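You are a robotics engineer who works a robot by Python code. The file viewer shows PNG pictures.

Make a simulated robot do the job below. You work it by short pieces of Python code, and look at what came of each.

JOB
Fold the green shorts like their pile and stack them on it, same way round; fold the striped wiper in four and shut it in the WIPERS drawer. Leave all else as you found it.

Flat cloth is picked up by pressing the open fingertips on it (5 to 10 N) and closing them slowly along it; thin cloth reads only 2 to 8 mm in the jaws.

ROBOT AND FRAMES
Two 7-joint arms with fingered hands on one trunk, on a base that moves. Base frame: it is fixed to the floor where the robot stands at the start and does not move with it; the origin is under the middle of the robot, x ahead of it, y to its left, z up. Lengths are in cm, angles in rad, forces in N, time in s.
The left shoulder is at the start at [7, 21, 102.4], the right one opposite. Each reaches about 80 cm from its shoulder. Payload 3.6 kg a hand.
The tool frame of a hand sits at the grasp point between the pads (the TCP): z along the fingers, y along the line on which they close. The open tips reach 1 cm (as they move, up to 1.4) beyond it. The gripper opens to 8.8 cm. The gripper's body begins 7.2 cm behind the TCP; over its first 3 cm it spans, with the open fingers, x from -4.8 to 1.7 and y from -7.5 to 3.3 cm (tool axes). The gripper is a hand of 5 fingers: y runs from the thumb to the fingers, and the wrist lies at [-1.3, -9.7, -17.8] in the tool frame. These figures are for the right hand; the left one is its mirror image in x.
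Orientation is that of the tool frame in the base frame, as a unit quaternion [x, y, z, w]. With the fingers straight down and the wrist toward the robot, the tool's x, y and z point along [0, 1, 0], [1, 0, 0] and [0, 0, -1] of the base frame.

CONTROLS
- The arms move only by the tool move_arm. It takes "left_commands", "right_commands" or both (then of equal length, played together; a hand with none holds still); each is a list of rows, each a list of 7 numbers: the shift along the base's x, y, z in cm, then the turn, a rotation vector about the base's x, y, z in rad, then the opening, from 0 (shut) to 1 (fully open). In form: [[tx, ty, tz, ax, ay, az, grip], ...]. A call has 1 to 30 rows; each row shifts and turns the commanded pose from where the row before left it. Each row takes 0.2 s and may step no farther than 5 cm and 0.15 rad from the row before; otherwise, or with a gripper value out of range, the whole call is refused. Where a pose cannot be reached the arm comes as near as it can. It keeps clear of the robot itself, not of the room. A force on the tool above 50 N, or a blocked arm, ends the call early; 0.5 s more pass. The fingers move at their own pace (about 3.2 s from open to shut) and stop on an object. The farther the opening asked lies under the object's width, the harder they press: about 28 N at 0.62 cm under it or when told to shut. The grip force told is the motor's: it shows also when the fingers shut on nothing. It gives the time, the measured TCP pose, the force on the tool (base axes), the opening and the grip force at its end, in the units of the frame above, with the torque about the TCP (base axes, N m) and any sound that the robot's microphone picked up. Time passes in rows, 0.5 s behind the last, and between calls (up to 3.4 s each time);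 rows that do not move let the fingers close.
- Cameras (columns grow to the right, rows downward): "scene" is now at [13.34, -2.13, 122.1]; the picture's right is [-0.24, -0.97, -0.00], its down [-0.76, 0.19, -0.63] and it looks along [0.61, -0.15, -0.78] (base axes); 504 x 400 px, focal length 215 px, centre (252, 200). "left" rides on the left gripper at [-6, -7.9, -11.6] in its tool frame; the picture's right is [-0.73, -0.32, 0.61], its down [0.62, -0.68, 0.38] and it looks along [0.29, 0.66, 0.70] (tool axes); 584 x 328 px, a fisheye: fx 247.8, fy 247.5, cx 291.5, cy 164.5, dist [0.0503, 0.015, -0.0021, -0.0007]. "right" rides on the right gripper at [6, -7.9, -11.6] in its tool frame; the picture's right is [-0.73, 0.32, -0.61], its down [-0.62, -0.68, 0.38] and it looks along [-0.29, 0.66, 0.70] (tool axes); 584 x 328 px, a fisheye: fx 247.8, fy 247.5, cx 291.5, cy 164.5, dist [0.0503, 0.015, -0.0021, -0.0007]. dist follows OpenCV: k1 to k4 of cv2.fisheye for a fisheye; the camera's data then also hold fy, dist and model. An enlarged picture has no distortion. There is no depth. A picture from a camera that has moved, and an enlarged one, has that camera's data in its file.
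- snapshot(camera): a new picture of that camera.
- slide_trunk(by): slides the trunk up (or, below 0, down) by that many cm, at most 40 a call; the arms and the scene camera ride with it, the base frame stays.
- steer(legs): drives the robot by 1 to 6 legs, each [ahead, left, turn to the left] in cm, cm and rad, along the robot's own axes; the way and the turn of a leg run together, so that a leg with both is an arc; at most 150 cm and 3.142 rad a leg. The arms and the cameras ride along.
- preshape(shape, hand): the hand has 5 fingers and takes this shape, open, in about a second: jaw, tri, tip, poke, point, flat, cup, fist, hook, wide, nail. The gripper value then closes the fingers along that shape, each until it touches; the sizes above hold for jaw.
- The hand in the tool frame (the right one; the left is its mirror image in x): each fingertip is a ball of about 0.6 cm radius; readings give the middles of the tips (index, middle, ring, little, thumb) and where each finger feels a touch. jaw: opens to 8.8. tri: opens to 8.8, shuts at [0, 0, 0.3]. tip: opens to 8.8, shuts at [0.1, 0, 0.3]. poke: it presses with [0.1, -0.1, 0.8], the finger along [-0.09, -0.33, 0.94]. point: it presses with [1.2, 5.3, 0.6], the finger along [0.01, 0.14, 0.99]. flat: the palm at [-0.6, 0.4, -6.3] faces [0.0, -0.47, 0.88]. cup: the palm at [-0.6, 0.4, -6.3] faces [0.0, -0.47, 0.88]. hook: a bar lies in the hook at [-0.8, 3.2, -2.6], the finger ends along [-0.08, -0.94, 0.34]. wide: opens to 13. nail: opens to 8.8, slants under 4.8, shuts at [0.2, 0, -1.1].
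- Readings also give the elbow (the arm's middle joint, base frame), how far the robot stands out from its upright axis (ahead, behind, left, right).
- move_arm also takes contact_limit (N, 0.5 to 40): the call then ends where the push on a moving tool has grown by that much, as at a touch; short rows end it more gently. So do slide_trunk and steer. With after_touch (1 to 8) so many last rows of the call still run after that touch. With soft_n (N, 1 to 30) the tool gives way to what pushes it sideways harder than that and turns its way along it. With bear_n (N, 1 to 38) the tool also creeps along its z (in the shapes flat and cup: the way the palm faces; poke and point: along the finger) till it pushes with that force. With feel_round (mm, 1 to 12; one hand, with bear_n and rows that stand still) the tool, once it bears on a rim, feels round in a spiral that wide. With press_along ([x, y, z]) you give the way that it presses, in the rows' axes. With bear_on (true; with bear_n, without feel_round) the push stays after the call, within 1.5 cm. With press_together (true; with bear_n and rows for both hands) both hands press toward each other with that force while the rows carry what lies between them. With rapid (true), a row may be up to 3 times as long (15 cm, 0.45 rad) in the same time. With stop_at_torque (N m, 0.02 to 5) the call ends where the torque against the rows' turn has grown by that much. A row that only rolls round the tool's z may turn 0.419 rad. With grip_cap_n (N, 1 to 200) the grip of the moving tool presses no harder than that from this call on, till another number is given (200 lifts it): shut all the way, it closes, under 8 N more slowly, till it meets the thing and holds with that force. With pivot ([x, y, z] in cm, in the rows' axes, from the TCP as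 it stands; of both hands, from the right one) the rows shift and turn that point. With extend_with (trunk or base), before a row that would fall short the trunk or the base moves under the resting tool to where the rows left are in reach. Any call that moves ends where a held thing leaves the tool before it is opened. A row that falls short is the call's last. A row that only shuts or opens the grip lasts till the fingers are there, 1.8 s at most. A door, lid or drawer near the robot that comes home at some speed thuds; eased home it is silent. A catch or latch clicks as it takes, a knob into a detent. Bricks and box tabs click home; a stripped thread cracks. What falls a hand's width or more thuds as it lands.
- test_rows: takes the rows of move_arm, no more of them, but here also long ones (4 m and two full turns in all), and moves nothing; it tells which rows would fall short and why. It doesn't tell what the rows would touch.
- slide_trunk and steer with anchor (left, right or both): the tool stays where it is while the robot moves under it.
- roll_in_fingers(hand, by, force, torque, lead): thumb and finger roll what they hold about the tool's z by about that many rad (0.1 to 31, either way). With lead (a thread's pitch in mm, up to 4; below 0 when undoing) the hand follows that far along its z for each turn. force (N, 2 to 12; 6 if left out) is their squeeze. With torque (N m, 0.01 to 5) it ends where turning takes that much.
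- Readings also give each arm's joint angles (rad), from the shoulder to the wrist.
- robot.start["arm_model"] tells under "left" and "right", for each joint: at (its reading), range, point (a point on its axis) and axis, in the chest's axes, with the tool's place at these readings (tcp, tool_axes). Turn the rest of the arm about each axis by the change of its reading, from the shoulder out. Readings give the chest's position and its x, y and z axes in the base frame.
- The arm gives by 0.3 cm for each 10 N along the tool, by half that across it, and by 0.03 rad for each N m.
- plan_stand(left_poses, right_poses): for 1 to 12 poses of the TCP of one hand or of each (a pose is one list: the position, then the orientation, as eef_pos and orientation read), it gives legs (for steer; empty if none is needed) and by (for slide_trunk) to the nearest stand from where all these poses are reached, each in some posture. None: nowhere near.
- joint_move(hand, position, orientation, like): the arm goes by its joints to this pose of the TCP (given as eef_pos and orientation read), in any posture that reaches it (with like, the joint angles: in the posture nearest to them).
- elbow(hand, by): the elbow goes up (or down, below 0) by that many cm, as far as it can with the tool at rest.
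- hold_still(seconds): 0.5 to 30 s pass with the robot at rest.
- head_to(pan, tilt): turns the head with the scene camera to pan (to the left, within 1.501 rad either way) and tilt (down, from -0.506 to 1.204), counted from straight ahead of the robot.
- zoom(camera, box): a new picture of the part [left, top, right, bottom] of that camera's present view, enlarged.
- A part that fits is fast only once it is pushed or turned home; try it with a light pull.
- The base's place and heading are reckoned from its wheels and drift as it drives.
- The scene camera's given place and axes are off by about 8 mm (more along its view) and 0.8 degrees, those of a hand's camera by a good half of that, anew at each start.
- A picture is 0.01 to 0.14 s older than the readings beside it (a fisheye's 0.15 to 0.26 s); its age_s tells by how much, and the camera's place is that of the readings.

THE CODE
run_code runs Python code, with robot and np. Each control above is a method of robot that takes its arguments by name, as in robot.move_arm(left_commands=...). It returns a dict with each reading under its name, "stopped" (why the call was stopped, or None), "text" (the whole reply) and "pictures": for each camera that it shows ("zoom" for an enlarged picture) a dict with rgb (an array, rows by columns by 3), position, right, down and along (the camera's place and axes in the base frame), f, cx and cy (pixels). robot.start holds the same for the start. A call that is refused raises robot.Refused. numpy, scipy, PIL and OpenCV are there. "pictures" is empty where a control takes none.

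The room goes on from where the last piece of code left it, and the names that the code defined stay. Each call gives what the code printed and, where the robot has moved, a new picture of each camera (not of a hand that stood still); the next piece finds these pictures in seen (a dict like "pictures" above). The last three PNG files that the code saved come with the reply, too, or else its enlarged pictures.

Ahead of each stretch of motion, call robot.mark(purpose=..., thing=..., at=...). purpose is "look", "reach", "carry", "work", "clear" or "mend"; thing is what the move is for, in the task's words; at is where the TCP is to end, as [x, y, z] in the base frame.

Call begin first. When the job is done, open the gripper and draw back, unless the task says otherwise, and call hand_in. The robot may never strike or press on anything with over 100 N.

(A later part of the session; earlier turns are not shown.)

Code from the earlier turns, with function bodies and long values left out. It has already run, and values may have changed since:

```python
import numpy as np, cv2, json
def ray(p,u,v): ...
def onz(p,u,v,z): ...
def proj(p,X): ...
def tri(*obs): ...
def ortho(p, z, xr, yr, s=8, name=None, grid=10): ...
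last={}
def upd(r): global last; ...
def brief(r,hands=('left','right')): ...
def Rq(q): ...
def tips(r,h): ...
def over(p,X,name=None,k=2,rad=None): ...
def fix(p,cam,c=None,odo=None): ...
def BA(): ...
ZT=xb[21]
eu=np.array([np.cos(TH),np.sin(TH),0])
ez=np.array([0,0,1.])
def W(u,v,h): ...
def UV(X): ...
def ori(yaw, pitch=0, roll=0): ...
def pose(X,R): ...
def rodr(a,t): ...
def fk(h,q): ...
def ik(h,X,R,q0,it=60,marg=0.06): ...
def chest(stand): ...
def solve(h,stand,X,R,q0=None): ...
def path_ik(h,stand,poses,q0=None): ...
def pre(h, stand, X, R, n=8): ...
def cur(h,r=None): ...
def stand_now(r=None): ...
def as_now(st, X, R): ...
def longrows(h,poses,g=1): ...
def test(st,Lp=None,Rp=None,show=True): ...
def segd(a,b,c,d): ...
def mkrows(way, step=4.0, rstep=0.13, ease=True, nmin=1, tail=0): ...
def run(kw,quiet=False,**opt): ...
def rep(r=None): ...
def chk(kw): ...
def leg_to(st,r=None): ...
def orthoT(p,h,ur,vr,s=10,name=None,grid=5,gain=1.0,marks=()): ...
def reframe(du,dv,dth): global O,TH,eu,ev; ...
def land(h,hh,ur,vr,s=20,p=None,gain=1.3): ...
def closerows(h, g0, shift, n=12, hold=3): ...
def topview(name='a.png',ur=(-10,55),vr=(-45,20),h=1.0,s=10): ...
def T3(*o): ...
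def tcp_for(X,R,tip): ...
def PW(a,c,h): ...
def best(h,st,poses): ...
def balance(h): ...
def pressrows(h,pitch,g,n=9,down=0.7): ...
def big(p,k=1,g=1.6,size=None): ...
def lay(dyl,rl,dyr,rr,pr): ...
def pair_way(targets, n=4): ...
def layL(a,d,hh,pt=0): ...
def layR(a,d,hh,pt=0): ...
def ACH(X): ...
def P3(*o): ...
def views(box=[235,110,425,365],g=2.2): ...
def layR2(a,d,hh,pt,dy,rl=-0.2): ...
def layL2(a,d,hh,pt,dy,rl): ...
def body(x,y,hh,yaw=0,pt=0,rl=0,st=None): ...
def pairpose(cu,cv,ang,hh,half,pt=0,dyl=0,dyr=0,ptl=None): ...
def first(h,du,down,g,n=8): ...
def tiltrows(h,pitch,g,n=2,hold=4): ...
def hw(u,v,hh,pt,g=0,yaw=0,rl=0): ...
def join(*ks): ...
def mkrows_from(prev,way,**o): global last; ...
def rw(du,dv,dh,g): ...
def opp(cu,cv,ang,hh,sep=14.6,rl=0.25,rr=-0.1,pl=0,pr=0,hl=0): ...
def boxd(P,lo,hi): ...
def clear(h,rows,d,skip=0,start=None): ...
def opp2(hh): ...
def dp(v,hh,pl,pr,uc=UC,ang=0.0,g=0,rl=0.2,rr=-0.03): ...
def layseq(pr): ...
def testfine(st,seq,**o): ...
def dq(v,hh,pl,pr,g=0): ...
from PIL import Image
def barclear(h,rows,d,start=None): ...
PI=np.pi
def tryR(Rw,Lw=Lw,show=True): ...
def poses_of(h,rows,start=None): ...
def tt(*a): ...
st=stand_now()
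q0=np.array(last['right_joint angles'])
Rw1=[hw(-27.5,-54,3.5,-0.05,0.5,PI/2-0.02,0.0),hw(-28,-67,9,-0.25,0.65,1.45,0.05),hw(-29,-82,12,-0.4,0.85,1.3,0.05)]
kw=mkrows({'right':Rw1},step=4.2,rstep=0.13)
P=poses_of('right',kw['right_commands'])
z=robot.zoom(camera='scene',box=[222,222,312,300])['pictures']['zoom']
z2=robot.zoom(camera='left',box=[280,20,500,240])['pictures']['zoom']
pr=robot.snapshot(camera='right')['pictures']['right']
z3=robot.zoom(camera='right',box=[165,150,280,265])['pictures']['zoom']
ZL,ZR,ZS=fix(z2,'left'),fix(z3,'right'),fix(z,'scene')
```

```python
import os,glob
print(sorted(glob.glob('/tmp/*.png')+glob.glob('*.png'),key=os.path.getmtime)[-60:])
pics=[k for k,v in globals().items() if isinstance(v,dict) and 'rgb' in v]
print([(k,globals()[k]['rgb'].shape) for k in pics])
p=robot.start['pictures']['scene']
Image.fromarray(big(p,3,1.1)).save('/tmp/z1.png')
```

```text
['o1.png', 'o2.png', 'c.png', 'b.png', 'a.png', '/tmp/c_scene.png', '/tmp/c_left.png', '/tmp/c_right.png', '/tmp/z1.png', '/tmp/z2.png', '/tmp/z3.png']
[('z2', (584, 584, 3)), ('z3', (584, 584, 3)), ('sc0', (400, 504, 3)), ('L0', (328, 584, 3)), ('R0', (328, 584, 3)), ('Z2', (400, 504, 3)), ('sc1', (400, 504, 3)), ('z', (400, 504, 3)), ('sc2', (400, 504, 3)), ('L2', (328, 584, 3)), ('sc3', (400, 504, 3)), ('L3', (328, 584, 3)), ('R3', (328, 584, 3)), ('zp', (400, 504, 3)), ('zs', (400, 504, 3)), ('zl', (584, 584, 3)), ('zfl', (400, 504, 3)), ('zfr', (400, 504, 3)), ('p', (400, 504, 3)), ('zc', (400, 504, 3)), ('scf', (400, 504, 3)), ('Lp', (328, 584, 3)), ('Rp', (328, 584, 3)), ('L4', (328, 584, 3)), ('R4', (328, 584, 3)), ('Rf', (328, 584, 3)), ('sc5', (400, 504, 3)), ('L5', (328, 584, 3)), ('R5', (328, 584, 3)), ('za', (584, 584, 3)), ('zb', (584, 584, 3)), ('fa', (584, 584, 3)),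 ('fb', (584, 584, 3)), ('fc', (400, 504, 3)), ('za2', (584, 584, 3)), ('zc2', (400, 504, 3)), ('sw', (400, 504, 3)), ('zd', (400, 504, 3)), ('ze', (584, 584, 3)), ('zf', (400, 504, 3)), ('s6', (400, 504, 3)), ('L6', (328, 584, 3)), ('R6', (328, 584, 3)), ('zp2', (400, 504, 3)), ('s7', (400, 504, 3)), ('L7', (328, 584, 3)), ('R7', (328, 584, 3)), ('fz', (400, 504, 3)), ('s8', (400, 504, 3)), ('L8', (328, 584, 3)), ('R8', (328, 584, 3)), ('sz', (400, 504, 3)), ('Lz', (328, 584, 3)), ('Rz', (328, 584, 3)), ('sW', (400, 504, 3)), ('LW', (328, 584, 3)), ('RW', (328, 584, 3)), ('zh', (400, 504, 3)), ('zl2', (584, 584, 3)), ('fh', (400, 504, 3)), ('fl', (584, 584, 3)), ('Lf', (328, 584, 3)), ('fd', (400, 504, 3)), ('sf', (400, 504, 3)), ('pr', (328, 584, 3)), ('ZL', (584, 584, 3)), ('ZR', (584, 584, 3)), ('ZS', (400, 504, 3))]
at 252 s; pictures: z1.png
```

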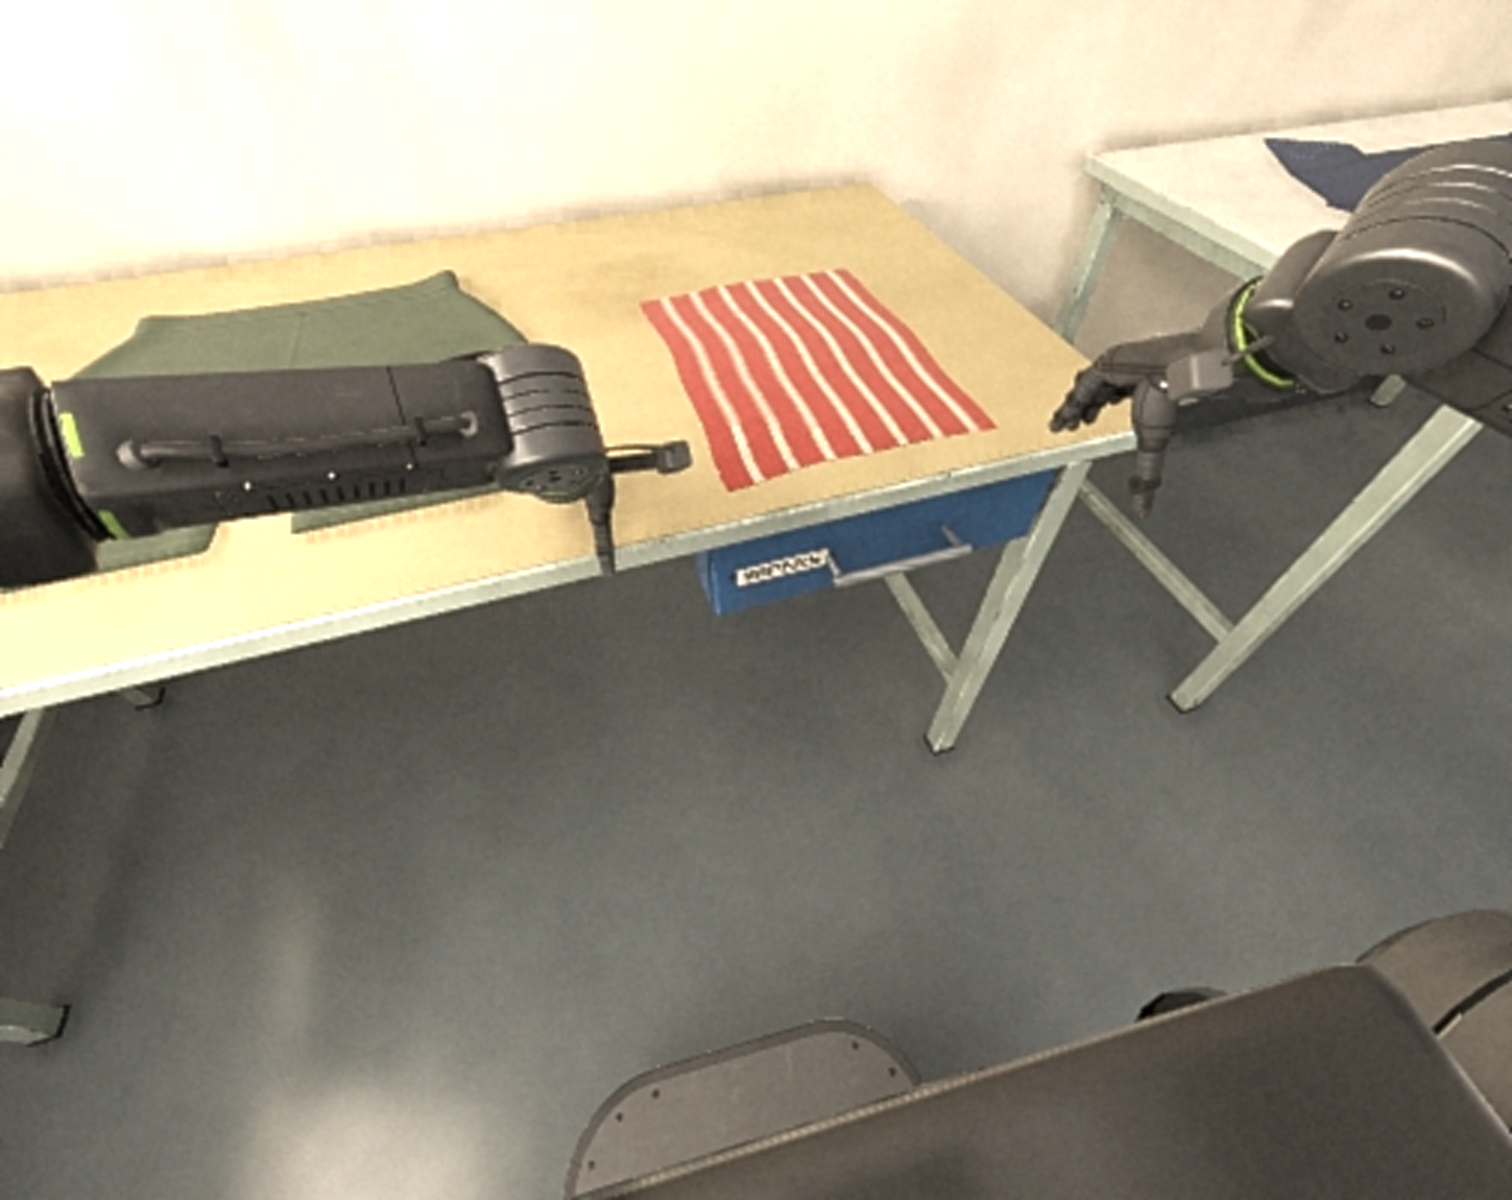

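```python
pf=fix(robot.start['pictures']['scene'],'scene')
C=[UV(onz(pf,x/3,y/3,ZT+0.2)) for x,y in ((641,302),(846,268),(997,426),(727,491))]
print(np.round(C,1)); print([round(float(np.linalg.norm(C[i]-C[(i+1)%4])),1) for i in range(4)])
Sx=[UV(onz(pf,x/3,y/3,ZT+0.2)) for x,y in ((757,483),(795,469),(831,458),(868,451),(903,443),(939,436),(974,430))]
print([round(float(np.linalg.norm(s-C[3])),1) for s in Sx])
ims=[big(globals()[k],1,1.2) for k in ('sW','zh','fd','sf')]
Image.fromarray(np.vstack([np.hstack(ims[:2]),np.hstack(ims[2:])])).save('/tmp/z1.png')
```

```text
[[ 34.9 -40.6   0.2]
 [ 35.9 -70.6   0.2]
 [ -3.8 -71.9   0.2]
 [ -5.2 -41.6   0.2]]
[30.0, 39.7, 30.3, 40.1]
[3.1, 7.5, 11.6, 15.5, 19.5, 23.6, 27.6]
at 252 s; pictures: z1.png
```

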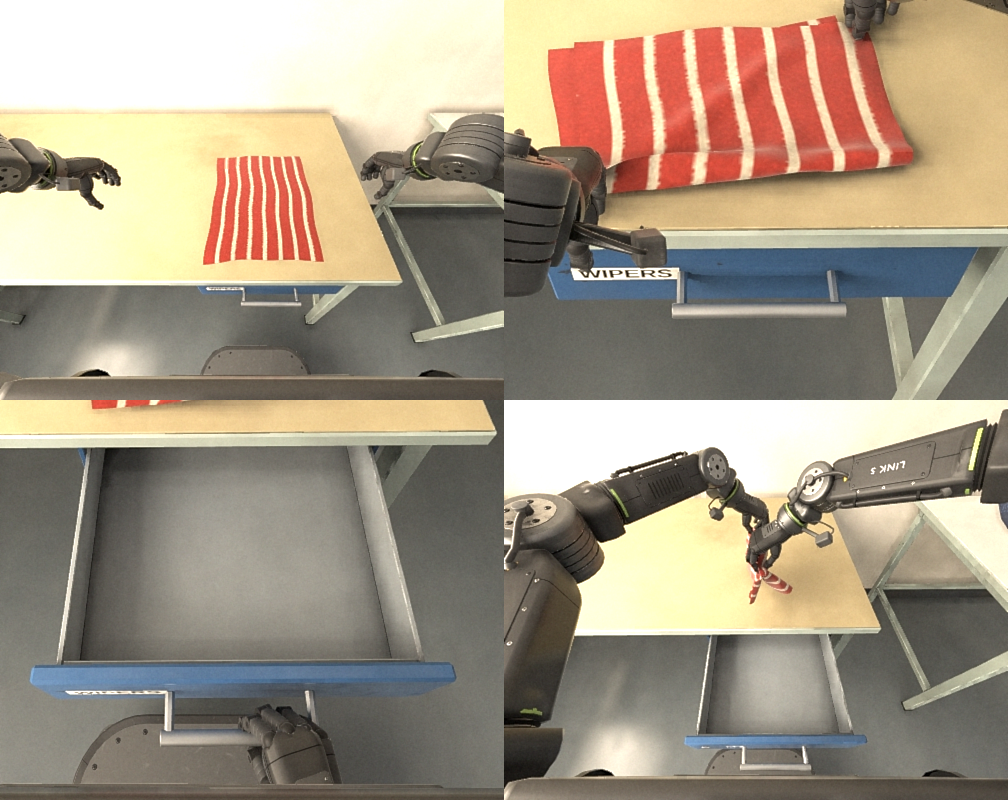

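```python
st=stand_now();qL=np.array(last['left_joint angles'])
def mkL(yaw,pt,rl,v=-59.5):
    return [hw(-17,-49.5,2.0,-0.08,0.4,-1.4,0.12),hw(-26,-50,2.5,-0.22,0.3,-1.0,0.0),hw(-35,-53,1.5,-0.38,0.2,-0.65,rl/2),hw(-42.5,-57,-3,pt+0.05,0.05,yaw-0.15,rl),hw(-43.5,v,-10.3,pt,0,yaw,rl)]
for yaw,pt,rl in ((-0.15,-0.55,-0.1),(-0.25,-0.55,-0.25),(-0.15,-0.55,-0.3),(-0.1,-0.5,0.0)):
    Lw=mkL(yaw,pt,rl)
    k=mkrows({'left':Lw},step=4.0,rstep=0.13)
    print(yaw,pt,rl);chk(k)
    print(clear('left',k['left_commands'],27.5));print(barclear('left',k['left_commands'],27.5))
    k2={'left_commands':k['left_commands']+[[*map(float,eu*3.9),0,0,0,0]]*8};chk(k2)
    P=poses_of('left',k2['left_commands'])
    for (q_,e,J),(X,R) in list(zip(path_ik('left',st,P,qL),P))[3::3]: print('   ',UV(X).round(1),q_.round(2),round(e,2),J[1].round(0),J[2].round(0))
```

```text
-0.15 -0.55 -0.1
14 rows: every row is in reach
[3.2 5.4 7.5 8.  8.3 6.  4.  3.4 4.  3.7 4.4 5.3 5.2 5.4]
[21.5 20.4 18.2 15.9 13.6 11.5  9.7  8.6  7.9  6.7  6.1  4.3  1.4  1.5]
22 rows: every row is in reach
    [-21.7 -49.6   2.4] [ 1.16  0.83 -1.85  1.91  0.83 -0.35  0.22] 0.0 [-37. -14.  32.] [-26. -38.  18.]
    [-30.2 -51.1   2.2] [ 0.45  0.92 -1.35  2.22 -0.   -0.62  0.83] 0.0 [-48. -12.  23.] [-39. -39.  16.]
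    [-39.4 -54.9  -0.1] [-0.18  0.7  -1.19  2.22 -0.88 -0.82  1.23] 0.0 [-61. -18.  16.] [-53. -45.  12.]
    [-43.4 -58.9  -8.2] [-0.36  0.36 -1.19  1.73 -1.53 -0.94  1.76] 0.0 [-67. -27.  13.] [-60. -53.   2.]
    [-35.7 -59.5 -10.3] [-0.23  0.27 -1.11  1.58 -1.44 -0.86  1.78] 0.0 [-63. -29.  12.] [-52. -54.  -0.]
    [-24.  -59.5 -10.3] [-0.    0.19 -1.    1.43 -1.24 -0.7   1.69] 0.0 [-56. -32.  11.] [-41. -54.  -0.]
    [-12.3 -59.5 -10.3] [ 0.27  0.07 -0.93  1.09 -1.16 -0.54  1.73] 0.0 [-48. -35.  12.] [-29. -54.  -0.]
-0.25 -0.55 -0.25
14 rows: every row is in reach
[3.1 5.3 7.3 8.  8.3 6.3 4.3 3.5 3.7 3.4 4.1 4.8 5.  5.2]
[21.5 20.4 18.3 16.1 13.9 11.8 10.   8.7  8.   6.7  6.1  3.9  1.1  1.1]
22 rows: every row is in reach
    [-21.4 -49.6   2.4] [ 1.19  0.82 -1.88  1.9   0.86 -0.34  0.21] 0.0 [-37. -15.  32.] [-26. -38.  18.]
    [-29.7 -50.9   2.3] [ 0.51  0.94 -1.38  2.2   0.09 -0.57  0.8 ] 0.0 [-47. -12.  24.] [-38. -39.  16.]
    [-39.1 -54.8   0. ] [-0.17  0.76 -1.13  2.23 -0.75 -0.63  1.23] 0.0 [-60. -16.  18.] [-51. -43.  12.]
    [-43.4 -59.   -8.2] [-0.45  0.41 -1.01  1.77 -1.66 -0.58  1.93] 0.0 [-69. -25.  15.] [-58. -49.   1.]
    [-35.7 -59.5 -10.3] [-0.31  0.31 -0.93  1.62 -1.59 -0.49  1.94] 0.0 [-65. -28.  12.] [-51. -50.  -1.]
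    [-24.  -59.5 -10.3] [-0.07  0.22 -0.82  1.45 -1.32 -0.33  1.76] 0.0 [-58. -31.  11.] [-39. -50.  -1.]
    [-12.3 -59.5 -10.3] [ 0.22  0.08 -0.73  1.09 -1.36 -0.16  1.86] 0.01 [-49. -35.  12.] [-27. -50.  -1.]
-0.15 -0.55 -0.3
14 rows: every row is in reach
[3.2 5.4 7.4 8.  8.3 6.1 4.1 3.4 3.9 3.4 4.2 5.  5.  5.2]
[21.5 20.4 18.2 16.  13.7 11.6  9.8  8.6  7.9  6.7  6.1  3.9  1.1  1.4]
22 rows: every row is in reach
    [-21.6 -49.6   2.4] [ 1.17  0.83 -1.86  1.91  0.84 -0.34  0.22] 0.0 [-37. -14.  32.] [-26. -38.  18.]
    [-30.  -51.    2.3] [ 0.49  0.94 -1.36  2.2   0.07 -0.56  0.81] 0.0 [-48. -12.  24.] [-38. -39.  16.]
    [-39.3 -54.9  -0.1] [-0.22  0.74 -1.08  2.22 -0.78 -0.61  1.27] 0.0 [-62. -16.  17.] [-51. -43.  11.]
    [-43.4 -58.9  -8.2] [-0.5   0.37 -0.97  1.75 -1.73 -0.6   2.02] 0.0 [-70. -26.  15.] [-59. -49.   1.]
    [-35.7 -59.5 -10.3] [-0.34  0.27 -0.89  1.6  -1.66 -0.52  2.02] 0.0 [-66. -29.  12.] [-51. -51.  -1.]
    [-24.  -59.5 -10.3] [-0.12  0.16 -0.76  1.44 -1.42 -0.34  1.85] 0.0 [-59. -32.  11.] [-40. -51.  -1.]
    [-12.3 -59.5 -10.3] [ 0.19  0.05 -0.7   1.08 -1.44 -0.21  1.96] 0.0 [-50. -36.  12.] [-28. -51.  -1.]
-0.1 -0.5 0.0
14 rows: every row is in reach
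[3.2 5.5 7.7 8.1 8.  5.5 3.8 3.3 4.3 3.8 4.5 5.4 5.1 5.3]
[21.5 20.3 18.  15.5 13.2 11.1  9.3  8.4  7.7  6.7  6.2  4.4  1.6  1.6]
22 rows: every row is in reach
    [-22.1 -49.6   2.4] [ 1.12  0.84 -1.81  1.93  0.79 -0.37  0.25] 0.0 [-38. -14.  31.] [-27. -38.  18.]
    [-31.  -51.3   2.2] [ 0.39  0.91 -1.32  2.25 -0.1  -0.68  0.86] 0.0 [-49. -13.  22.] [-40. -40.  16.]
    [-39.6 -55.   -0.2] [-0.17  0.64 -1.24  2.22 -0.91 -0.96  1.19] 0.0 [-61. -19.  15.] [-54. -47.  12.]
    [-43.4 -58.9  -8.1] [-0.32  0.31 -1.26  1.72 -1.41 -1.12  1.63] 0.0 [-66. -28.  13.] [-60. -55.   3.]
    [-35.7 -59.5 -10.3] [-0.18  0.22 -1.17  1.57 -1.32 -1.04  1.65] 0.0 [-62. -31.  11.] [-53. -57.   1.]
    [-24.  -59.5 -10.3] [ 0.03  0.15 -1.05  1.42 -1.12 -0.89  1.56] 0.0 [-55. -33.  11.] [-41. -57.   1.]
    [-12.3 -59.5 -10.3] [ 0.3   0.03 -0.98  1.08 -1.01 -0.71  1.58] 0.0 [-47. -37.  13.] [-29. -57.   1.]
at 252 s; pictures: scene
```

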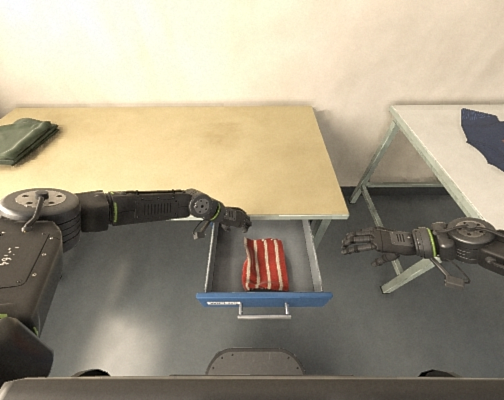

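```python
Lw=mkL(-0.15,-0.55,-0.15)
kw=mkrows({'left':Lw},step=4.0,rstep=0.13)
if chk(kw) and clear('left',kw['left_commands'],27.5).min()>2 and barclear('left',kw['left_commands'],27.5).min()>0.9:
    robot.mark(purpose='reach',thing='WIPERS drawer',at=[float(x) for x in Lw[-1][0]])
    r=run(kw)
    z=robot.zoom(camera='scene',box=[205,225,335,345])['pictures']['zoom']
    Image.fromarray(big(z,2,1.3)).save('/tmp/z1.png')
    z3=robot.zoom(camera='right',box=[70,80,220,230])['pictures']['zoom']
    Image.fromarray(big(z3,2,1.5)).save('/tmp/z3.png')
```

```text
14 rows: every row is in reach
t 256.0 stopped None stand [-64.52 -56.29   0.   123.14]
   left uvh [-43.53 -59.44 -10.25] F [-1.7, 2.0, 1.4] open 0.0 gf 2.9 elbow [-67. -28.  13.]
   right uvh [-29.1  -81.99  12.09] F [-0.2, -0.6, 0.5] open 7.74 gf 0.0 elbow [ -55. -108.   39.]
    left joints allow a turn about the tool's z of [3.665, -0.524]
at 256 s; pictures: scene, left, z1.png, z3.png
```

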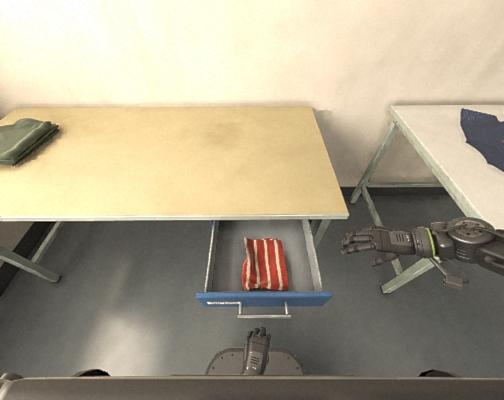

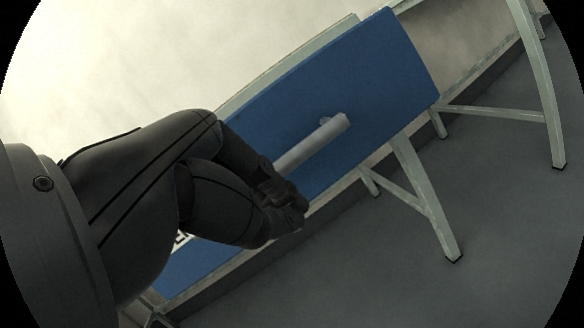

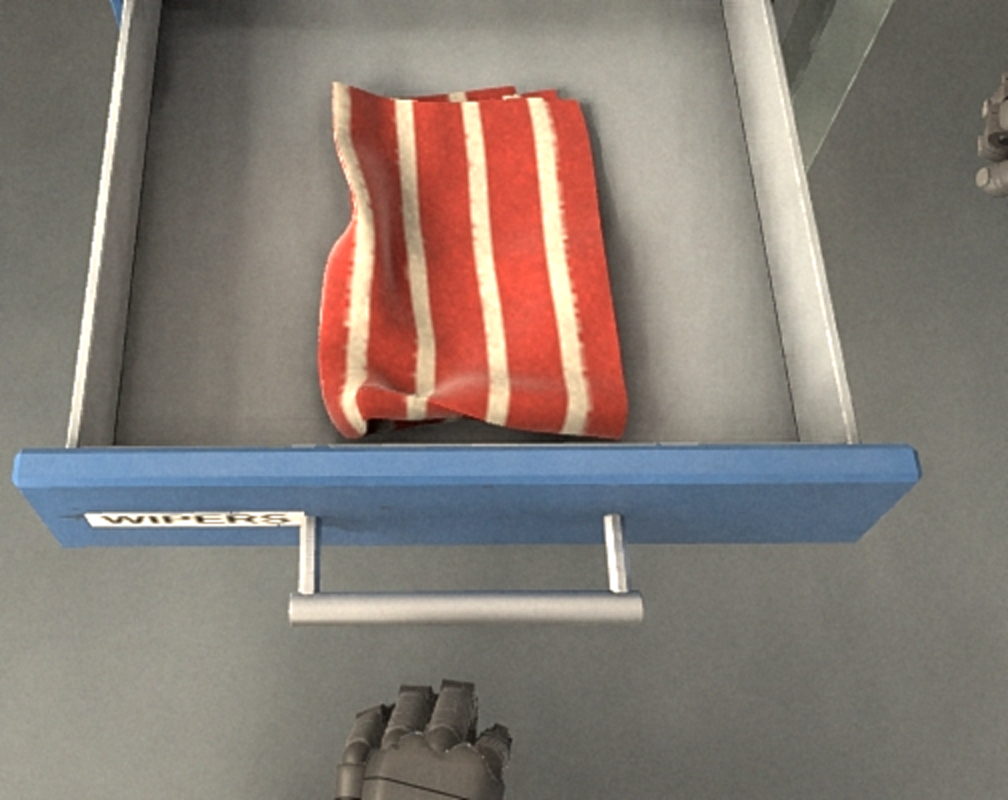

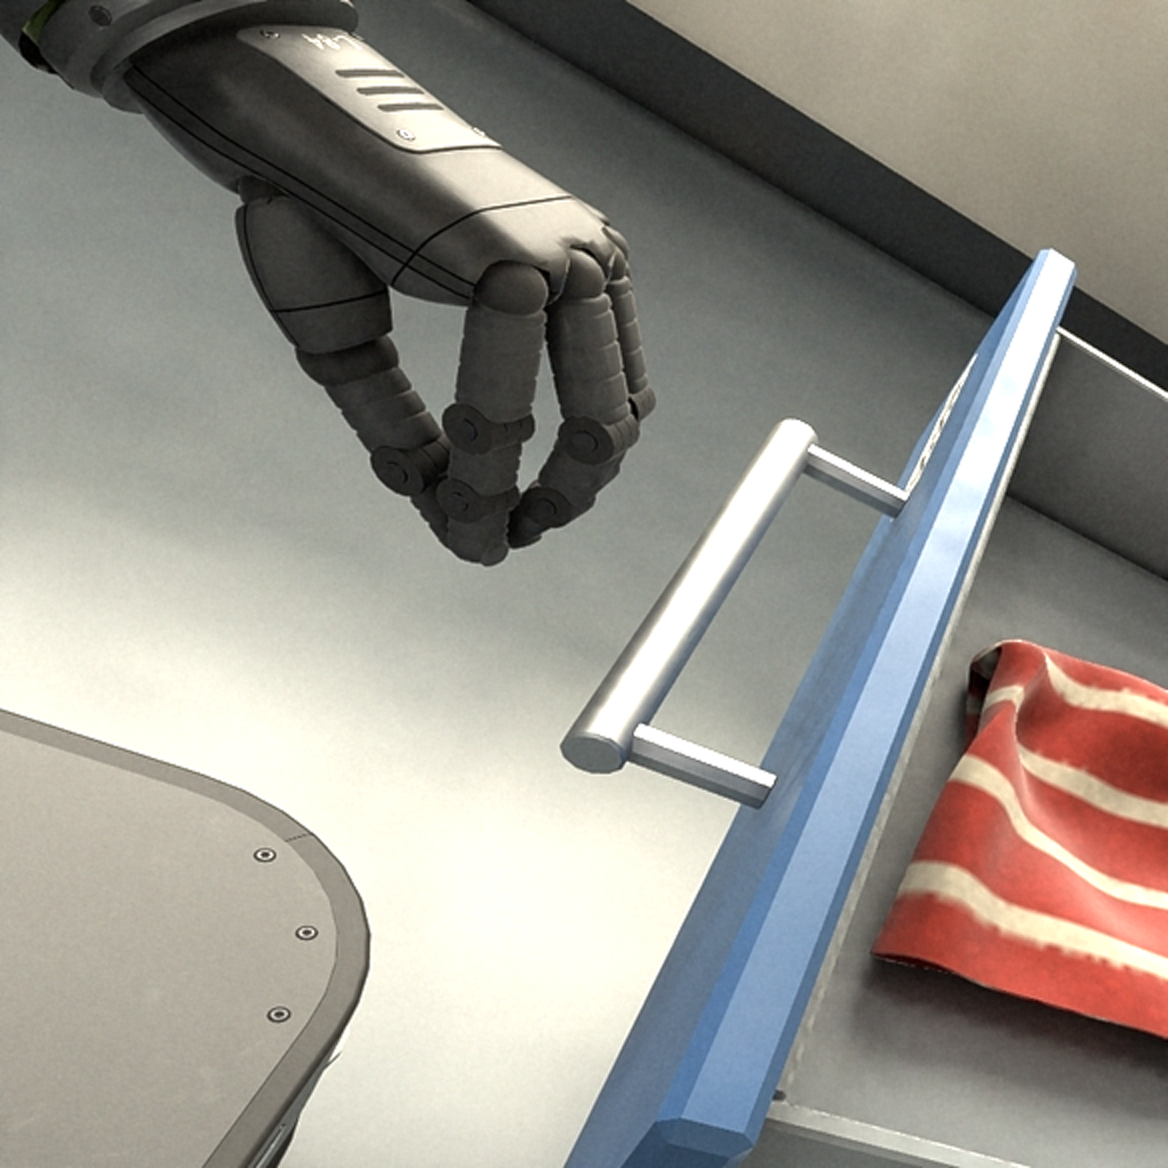

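```python
ds=[0.8,0.8,0.8,0.9,1.3,1.8]+[2.2]*7+[1.8,1.3,0.9]
dh=[-0.3,-0.3]+[0]*(len(ds)-2)
rows=[[*map(float,eu*d+ez*h_),0,0,0,0] for d,h_ in zip(ds,dh)]
kw={'left_commands':rows};print(sum(ds))
if chk(kw):
    X,R=cur('left')
    robot.mark(purpose='work',thing='WIPERS drawer',at=[float(x) for x in X+eu*29.7-ez*0.6])
    r=run(kw)
    z=robot.zoom(camera='scene',box=[205,190,335,290])['pictures']['zoom']
    Image.fromarray(big(z,2,1.3)).save('/tmp/z1.png')
    pr=robot.snapshot(camera='right')['pictures']['right']
    Image.fromarray(big(pr,2,1.4)).save('/tmp/z3.png')
```

```text
25.8
16 rows: every row is in reach
t 259.9 stopped None stand [-64.52 -56.29   0.   123.15]
   left uvh [-17.87 -59.41 -10.92] F [-7.5, 1.5, 0.0] open 0.0 gf 3.2 elbow [-52. -33.  11.]
   right uvh [-29.12 -82.    12.06] F [0.1, -1.0, 0.6] open 7.74 gf 0.1 elbow [ -55. -108.   39.]
    left_touch [None, [1.1, 2.39, -1.14], [2.71, 2.08, -1.29], None, None]
    left joints allow a turn about the tool's z of [5.585, -0.698]
at 260 s; pictures: scene, left, z1.png, z3.png
```

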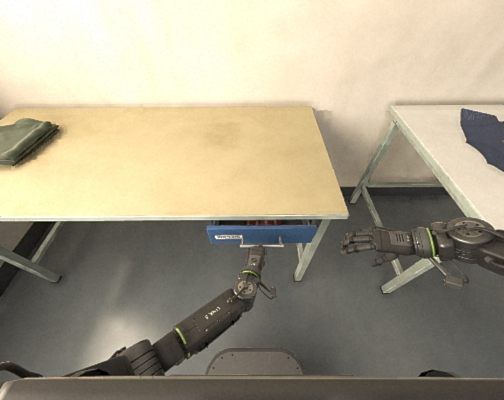

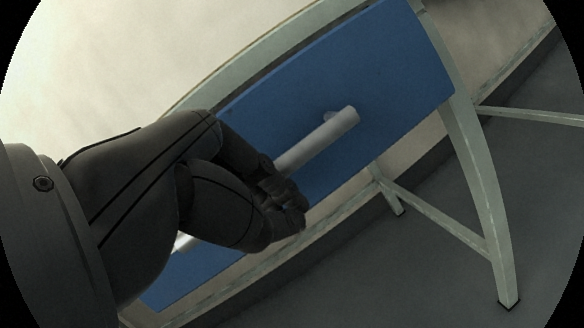

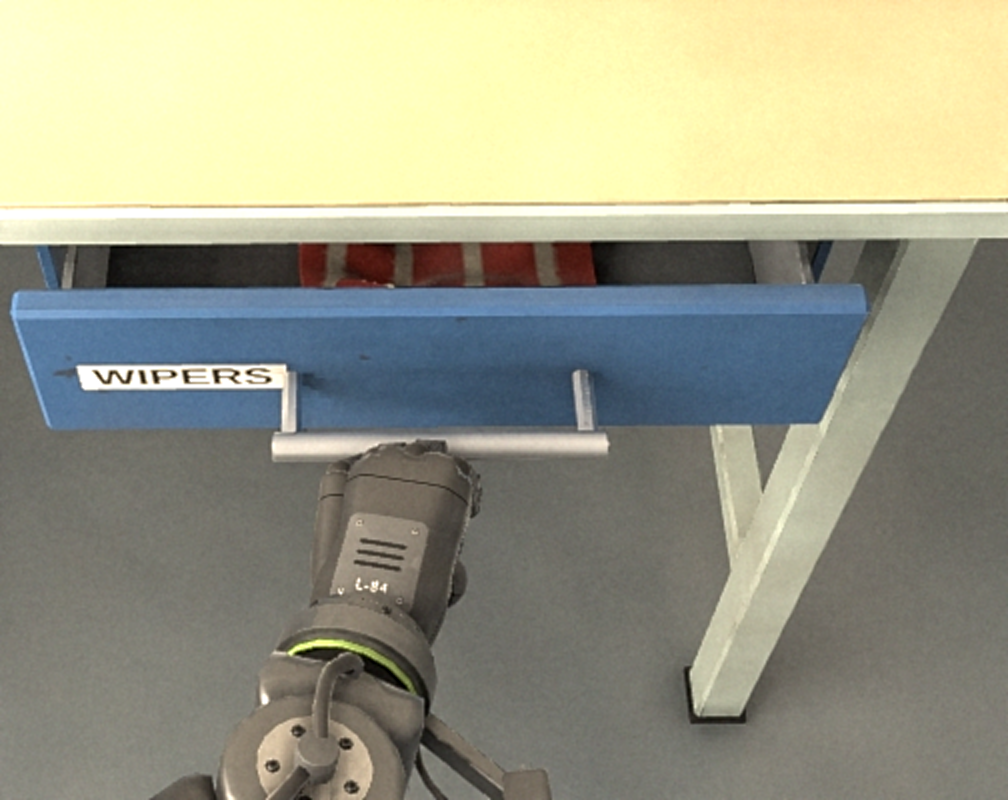

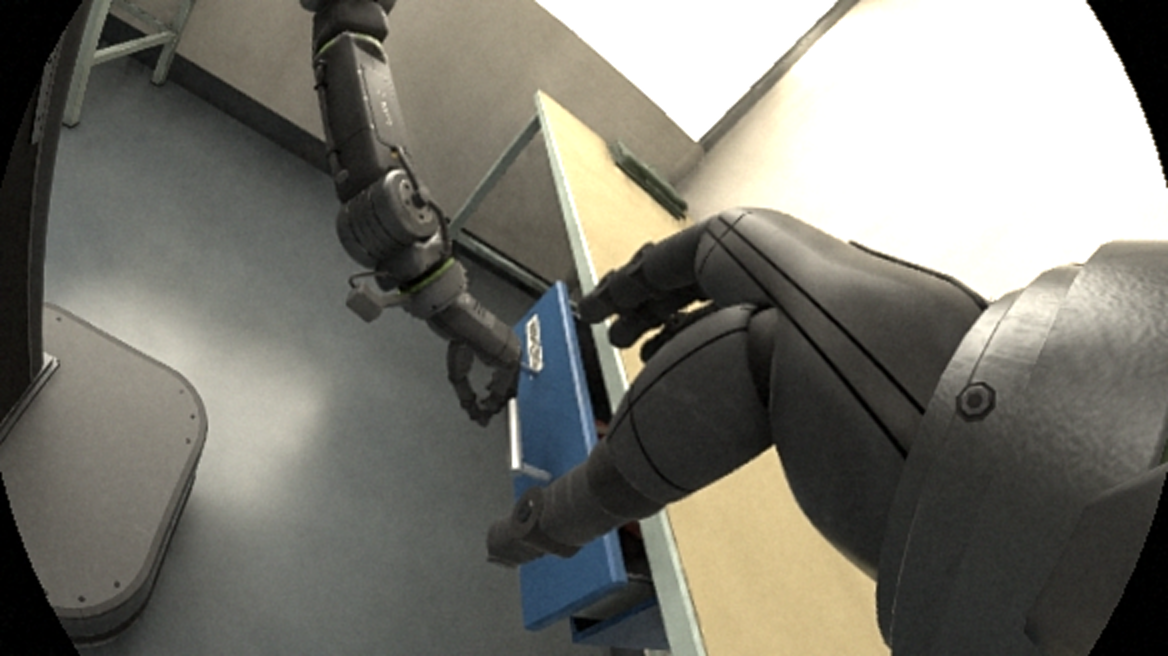

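```python
ZS=fix(z,'scene')
b=[UV(onz(ZS,x/2,y/2,ZT-9.1)) for x,y in ((273,447),(608,445))];print(np.round(b,1))
gap=-11.3-np.mean([p[0] for p in b]);print('gap',gap)
n=int(np.ceil((gap+1.2)/0.4))
kw={'left_commands':[[*map(float,eu*0.4),0,0,0,0]]*n}
if chk(kw):
    X,R=cur('left')
    robot.mark(purpose='work',thing='WIPERS drawer',at=[float(x) for x in X+eu*gap])
    r=run(kw,contact_limit=8)
    print(r['text'][:600])
    z=robot.zoom(camera='scene',box=[205,190,335,290])['pictures']['zoom']
    Image.fromarray(big(z,2,1.3)).save('/tmp/z1.png')
    z3=robot.zoom(camera='right',box=[230,130,430,328])['pictures']['zoom']
    Image.fromarray(big(z3,2,1.5)).save('/tmp/z3.png')
    ZS=fix(z,'scene')
```

```text
[[-15.5 -50.9  -9.1]
 [-15.4 -66.7  -9.1]]
gap 4.156743262442408
14 rows: every row is in reach
t 263.1 stopped stopped in row 14 (left hand): the force on the tool changed by as much as was asked; the commanded pose now lies on the row's line, as far along as the tool got stand [-64.52 -56.29   0.   123.15]
   left uvh [-13.37 -59.47 -10.89] F [-7.2, 1.1, 1.1] open 0.0 gf 2.9 elbow [-49. -35.  12.]
   right uvh [-29.05 -81.99  12.03] F [0.0, -0.9, 1.1] open 7.74 gf 0.0 elbow [ -55. -108.   39.]
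    left_touch [None, [1.04, 2.42, -1.08], [2.75, 2.12, -1.32], None, None]
    left joints allow a turn about the tool's z of [5.585, -0.524]
    heard click
    stopped in row 14 (left hand) the force on the tool changed by as much as was asked; the commanded pose now lies on the row's line, as far along as the tool got
t: 263.1
left_eef_pos: [53.53, -28.03, 70.76]
left_orientation: [0.722, 0.632, 0.132, 0.249]
left_force: [-7.2, 1.1, 1.1]
left_wrist_torque: [0.03, -0.09, 0.05]
left_opening: 0.0
left_gripper_force: 2.9
left_shape: jaw
left_fingertips: [[-0.56, 0.25, 0.31], [0.9, -0.04, 0.18], [2.28, -0.02, -0.14], [3.65, 0.36, -1.06], [0.12, -0.45, 0.16]]
left_touch: [-, [1.04, 2.42, -1.08], [2.75, 2.12, -1.32], -, -]
left_joint angles: [0.223, 0.087, -0.895, 1.122, -1.239, -0.482, 1.805]
left_elbow: [16.5, -5.5, 93.6]
right_eef_pos: [39.16, -51.41, 93.68]
right_orientation: [0.099, 0.975, 0.198, -0.003]
righ
at 263 s; pictures: scene, left, z1.png, z3.png
```

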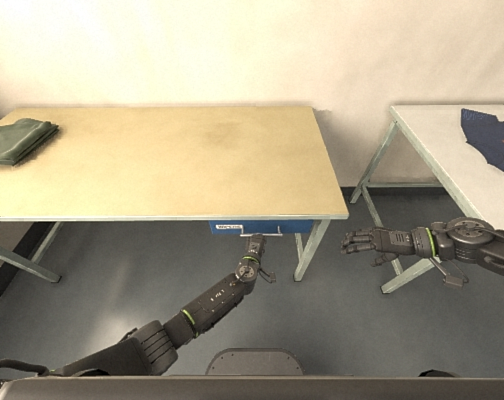

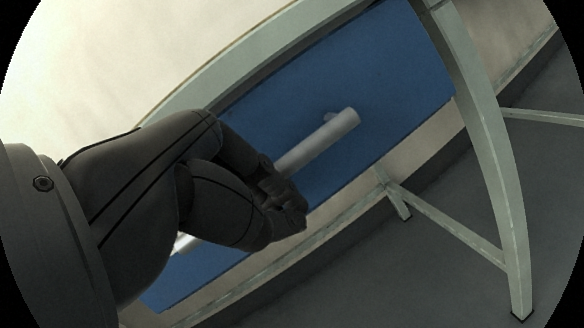

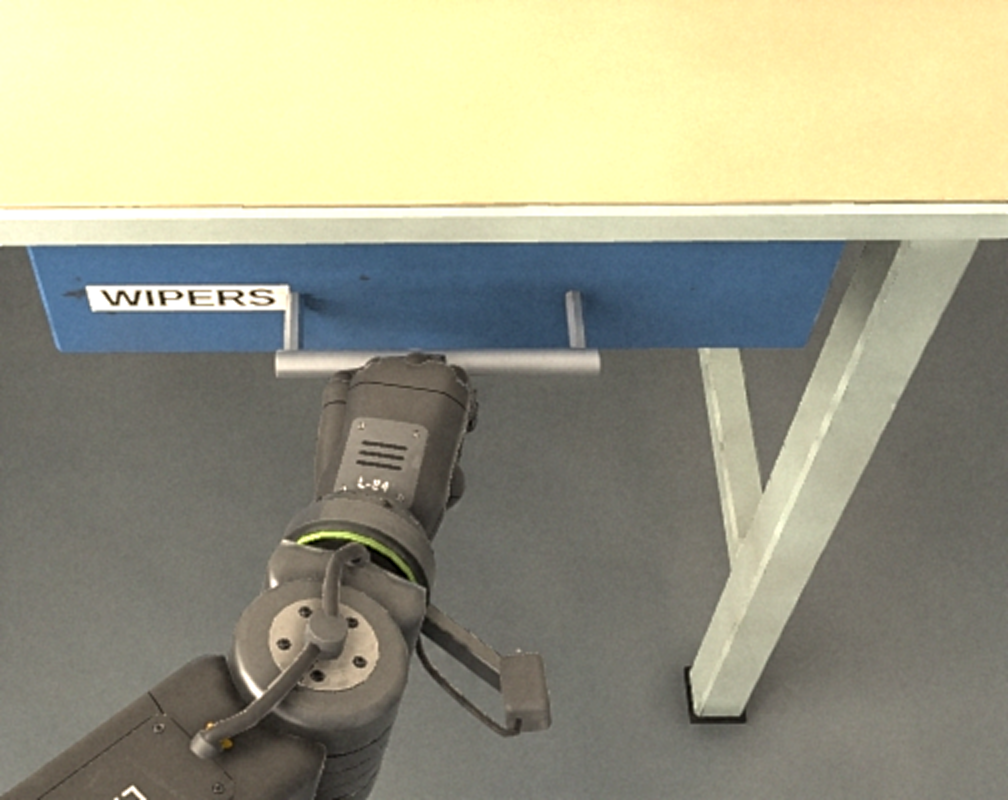

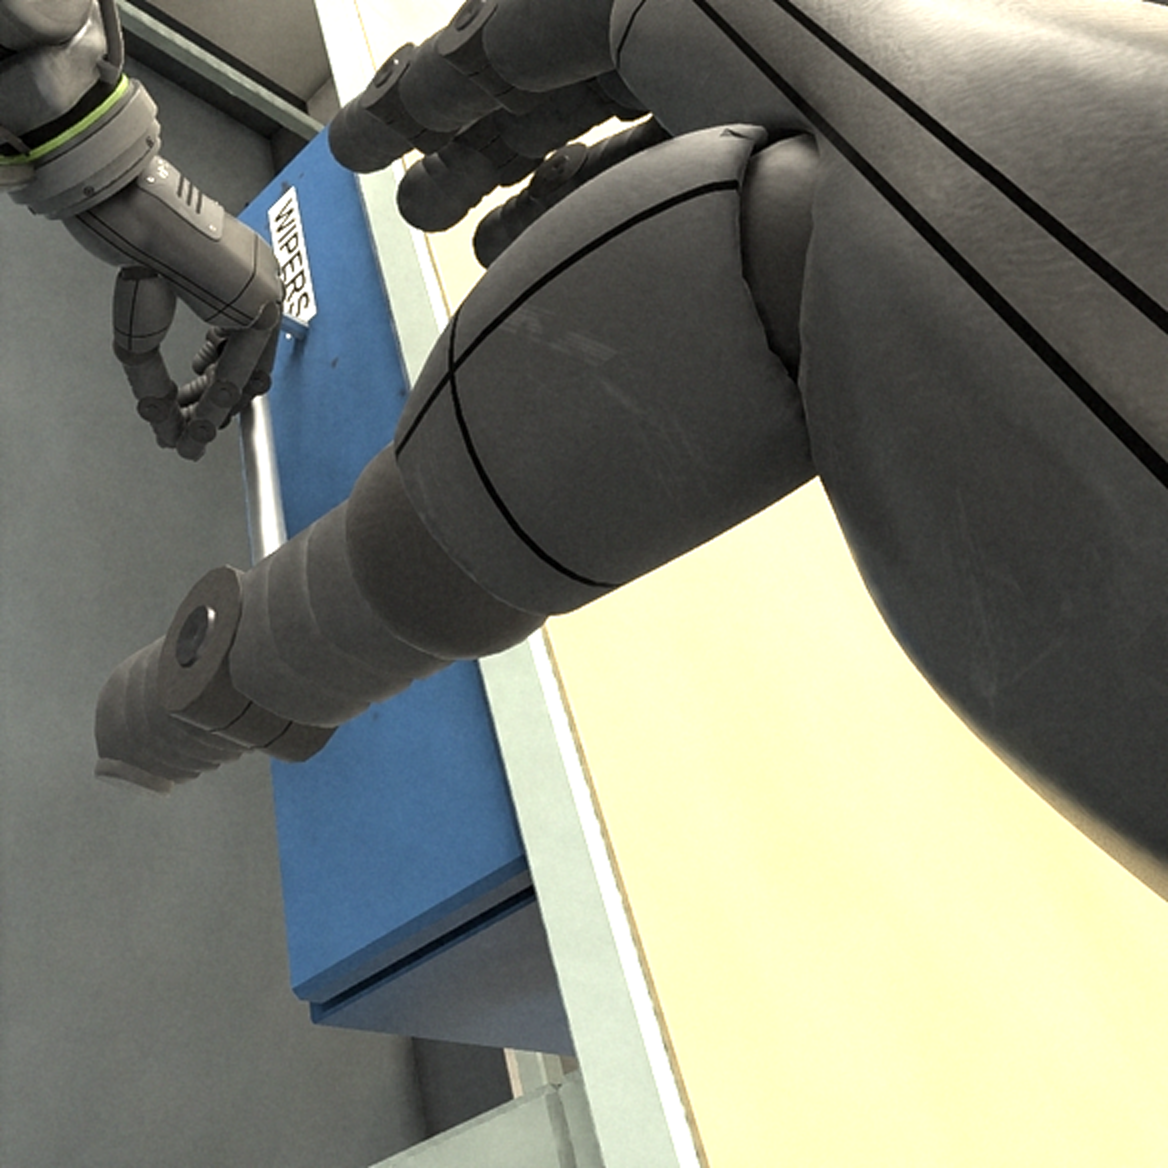

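```python
print(np.round([UV(onz(ZS,x/2,y/2,ZT-9.1)) for x,y in ((276,363),(599,361))],1))
Lw=[hw(-18.5,-58.8,-10.3,-0.55,0.0,-0.15,-0.15),hw(-25,-53,-6.5,-0.52,1.0,-0.15,-0.1),hw(-30,-43,0,-0.45,1.0,-0.15,0.0)]
kw=mkrows({'left':Lw},step=3.2,rstep=0.13,tail=1)
for i,r_ in enumerate(kw['left_commands']): r_[6]=0.0 if i<1 else 1.0
print(np.round(kw['left_commands'],2)); print(barclear('left',kw['left_commands'],0),clear('left',kw['left_commands'],0))
if chk(kw):
    robot.mark(purpose='clear',thing='WIPERS drawer',at=[float(x) for x in Lw[-1][0]])
    r=run(kw)
    z=robot.zoom(camera='scene',box=[205,190,335,290])['pictures']['zoom']
    Image.fromarray(big(z,2,1.2)).save('/tmp/z1.png')
    zq=robot.zoom(camera='scene',box=[0,105,85,175])['pictures']['zoom']
    Image.fromarray(big(zq,2,1.3)).save('/tmp/z2.png')
    z3=robot.zoom(camera='right',box=[285,50,365,130])['pictures']['zoom']
    Image.fromarray(big(z3,2,1.2)).save('/tmp/z3.png')
```

```text
[[-11.  -50.9  -9.1]
 [-10.9 -66.6  -9.1]]
[[-1.64  0.04  0.08 -0.    0.   -0.    0.  ]
 [-3.    0.26  0.41 -0.    0.   -0.    1.  ]
 [-2.55  0.83  0.75  0.01  0.01  0.01  1.  ]
 [-2.31  1.86  1.28  0.01  0.01  0.01  1.  ]
 [-1.98  2.2   1.46  0.01  0.01  0.01  1.  ]
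 [-1.66  2.04  1.39  0.02  0.01  0.01  1.  ]
 [-1.52  2.17  1.47  0.02  0.01  0.01  1.  ]
 [-1.34  2.32  1.55  0.02  0.01  0.01  1.  ]
 [-1.1   2.47  1.64  0.02  0.01  0.01  1.  ]
 [-0.44  1.29  0.85  0.01  0.01  0.01  1.  ]
 [ 0.    0.    0.    0.    0.    0.    1.  ]]
[ 0.7  3.4  5.9  8.1 10.1 12.  14.  16.  18.1 19.3 19.3] [ 4.4  7.   9.2 11.2 13.  14.5 15.8 17.1 18.2 18.7 18.7]
11 rows: every row is in reach
t 265.7 stopped None stand [-64.52 -56.29   0.   123.21]
   left uvh [-29.88 -42.96  -0.03] F [-1.8, 1.2, 0.6] open 8.16 gf 0.0 elbow [-62. -15.  18.]
   right uvh [-29.08 -81.95  12.05] F [-0.3, -1.0, 0.7] open 7.74 gf 0.0 elbow [ -55. -108.   39.]
    left joints allow a turn about the tool's z of [4.363, -1.396]
at 268 s; pictures: scene, left, z1.png, z2.png, z3.png
```

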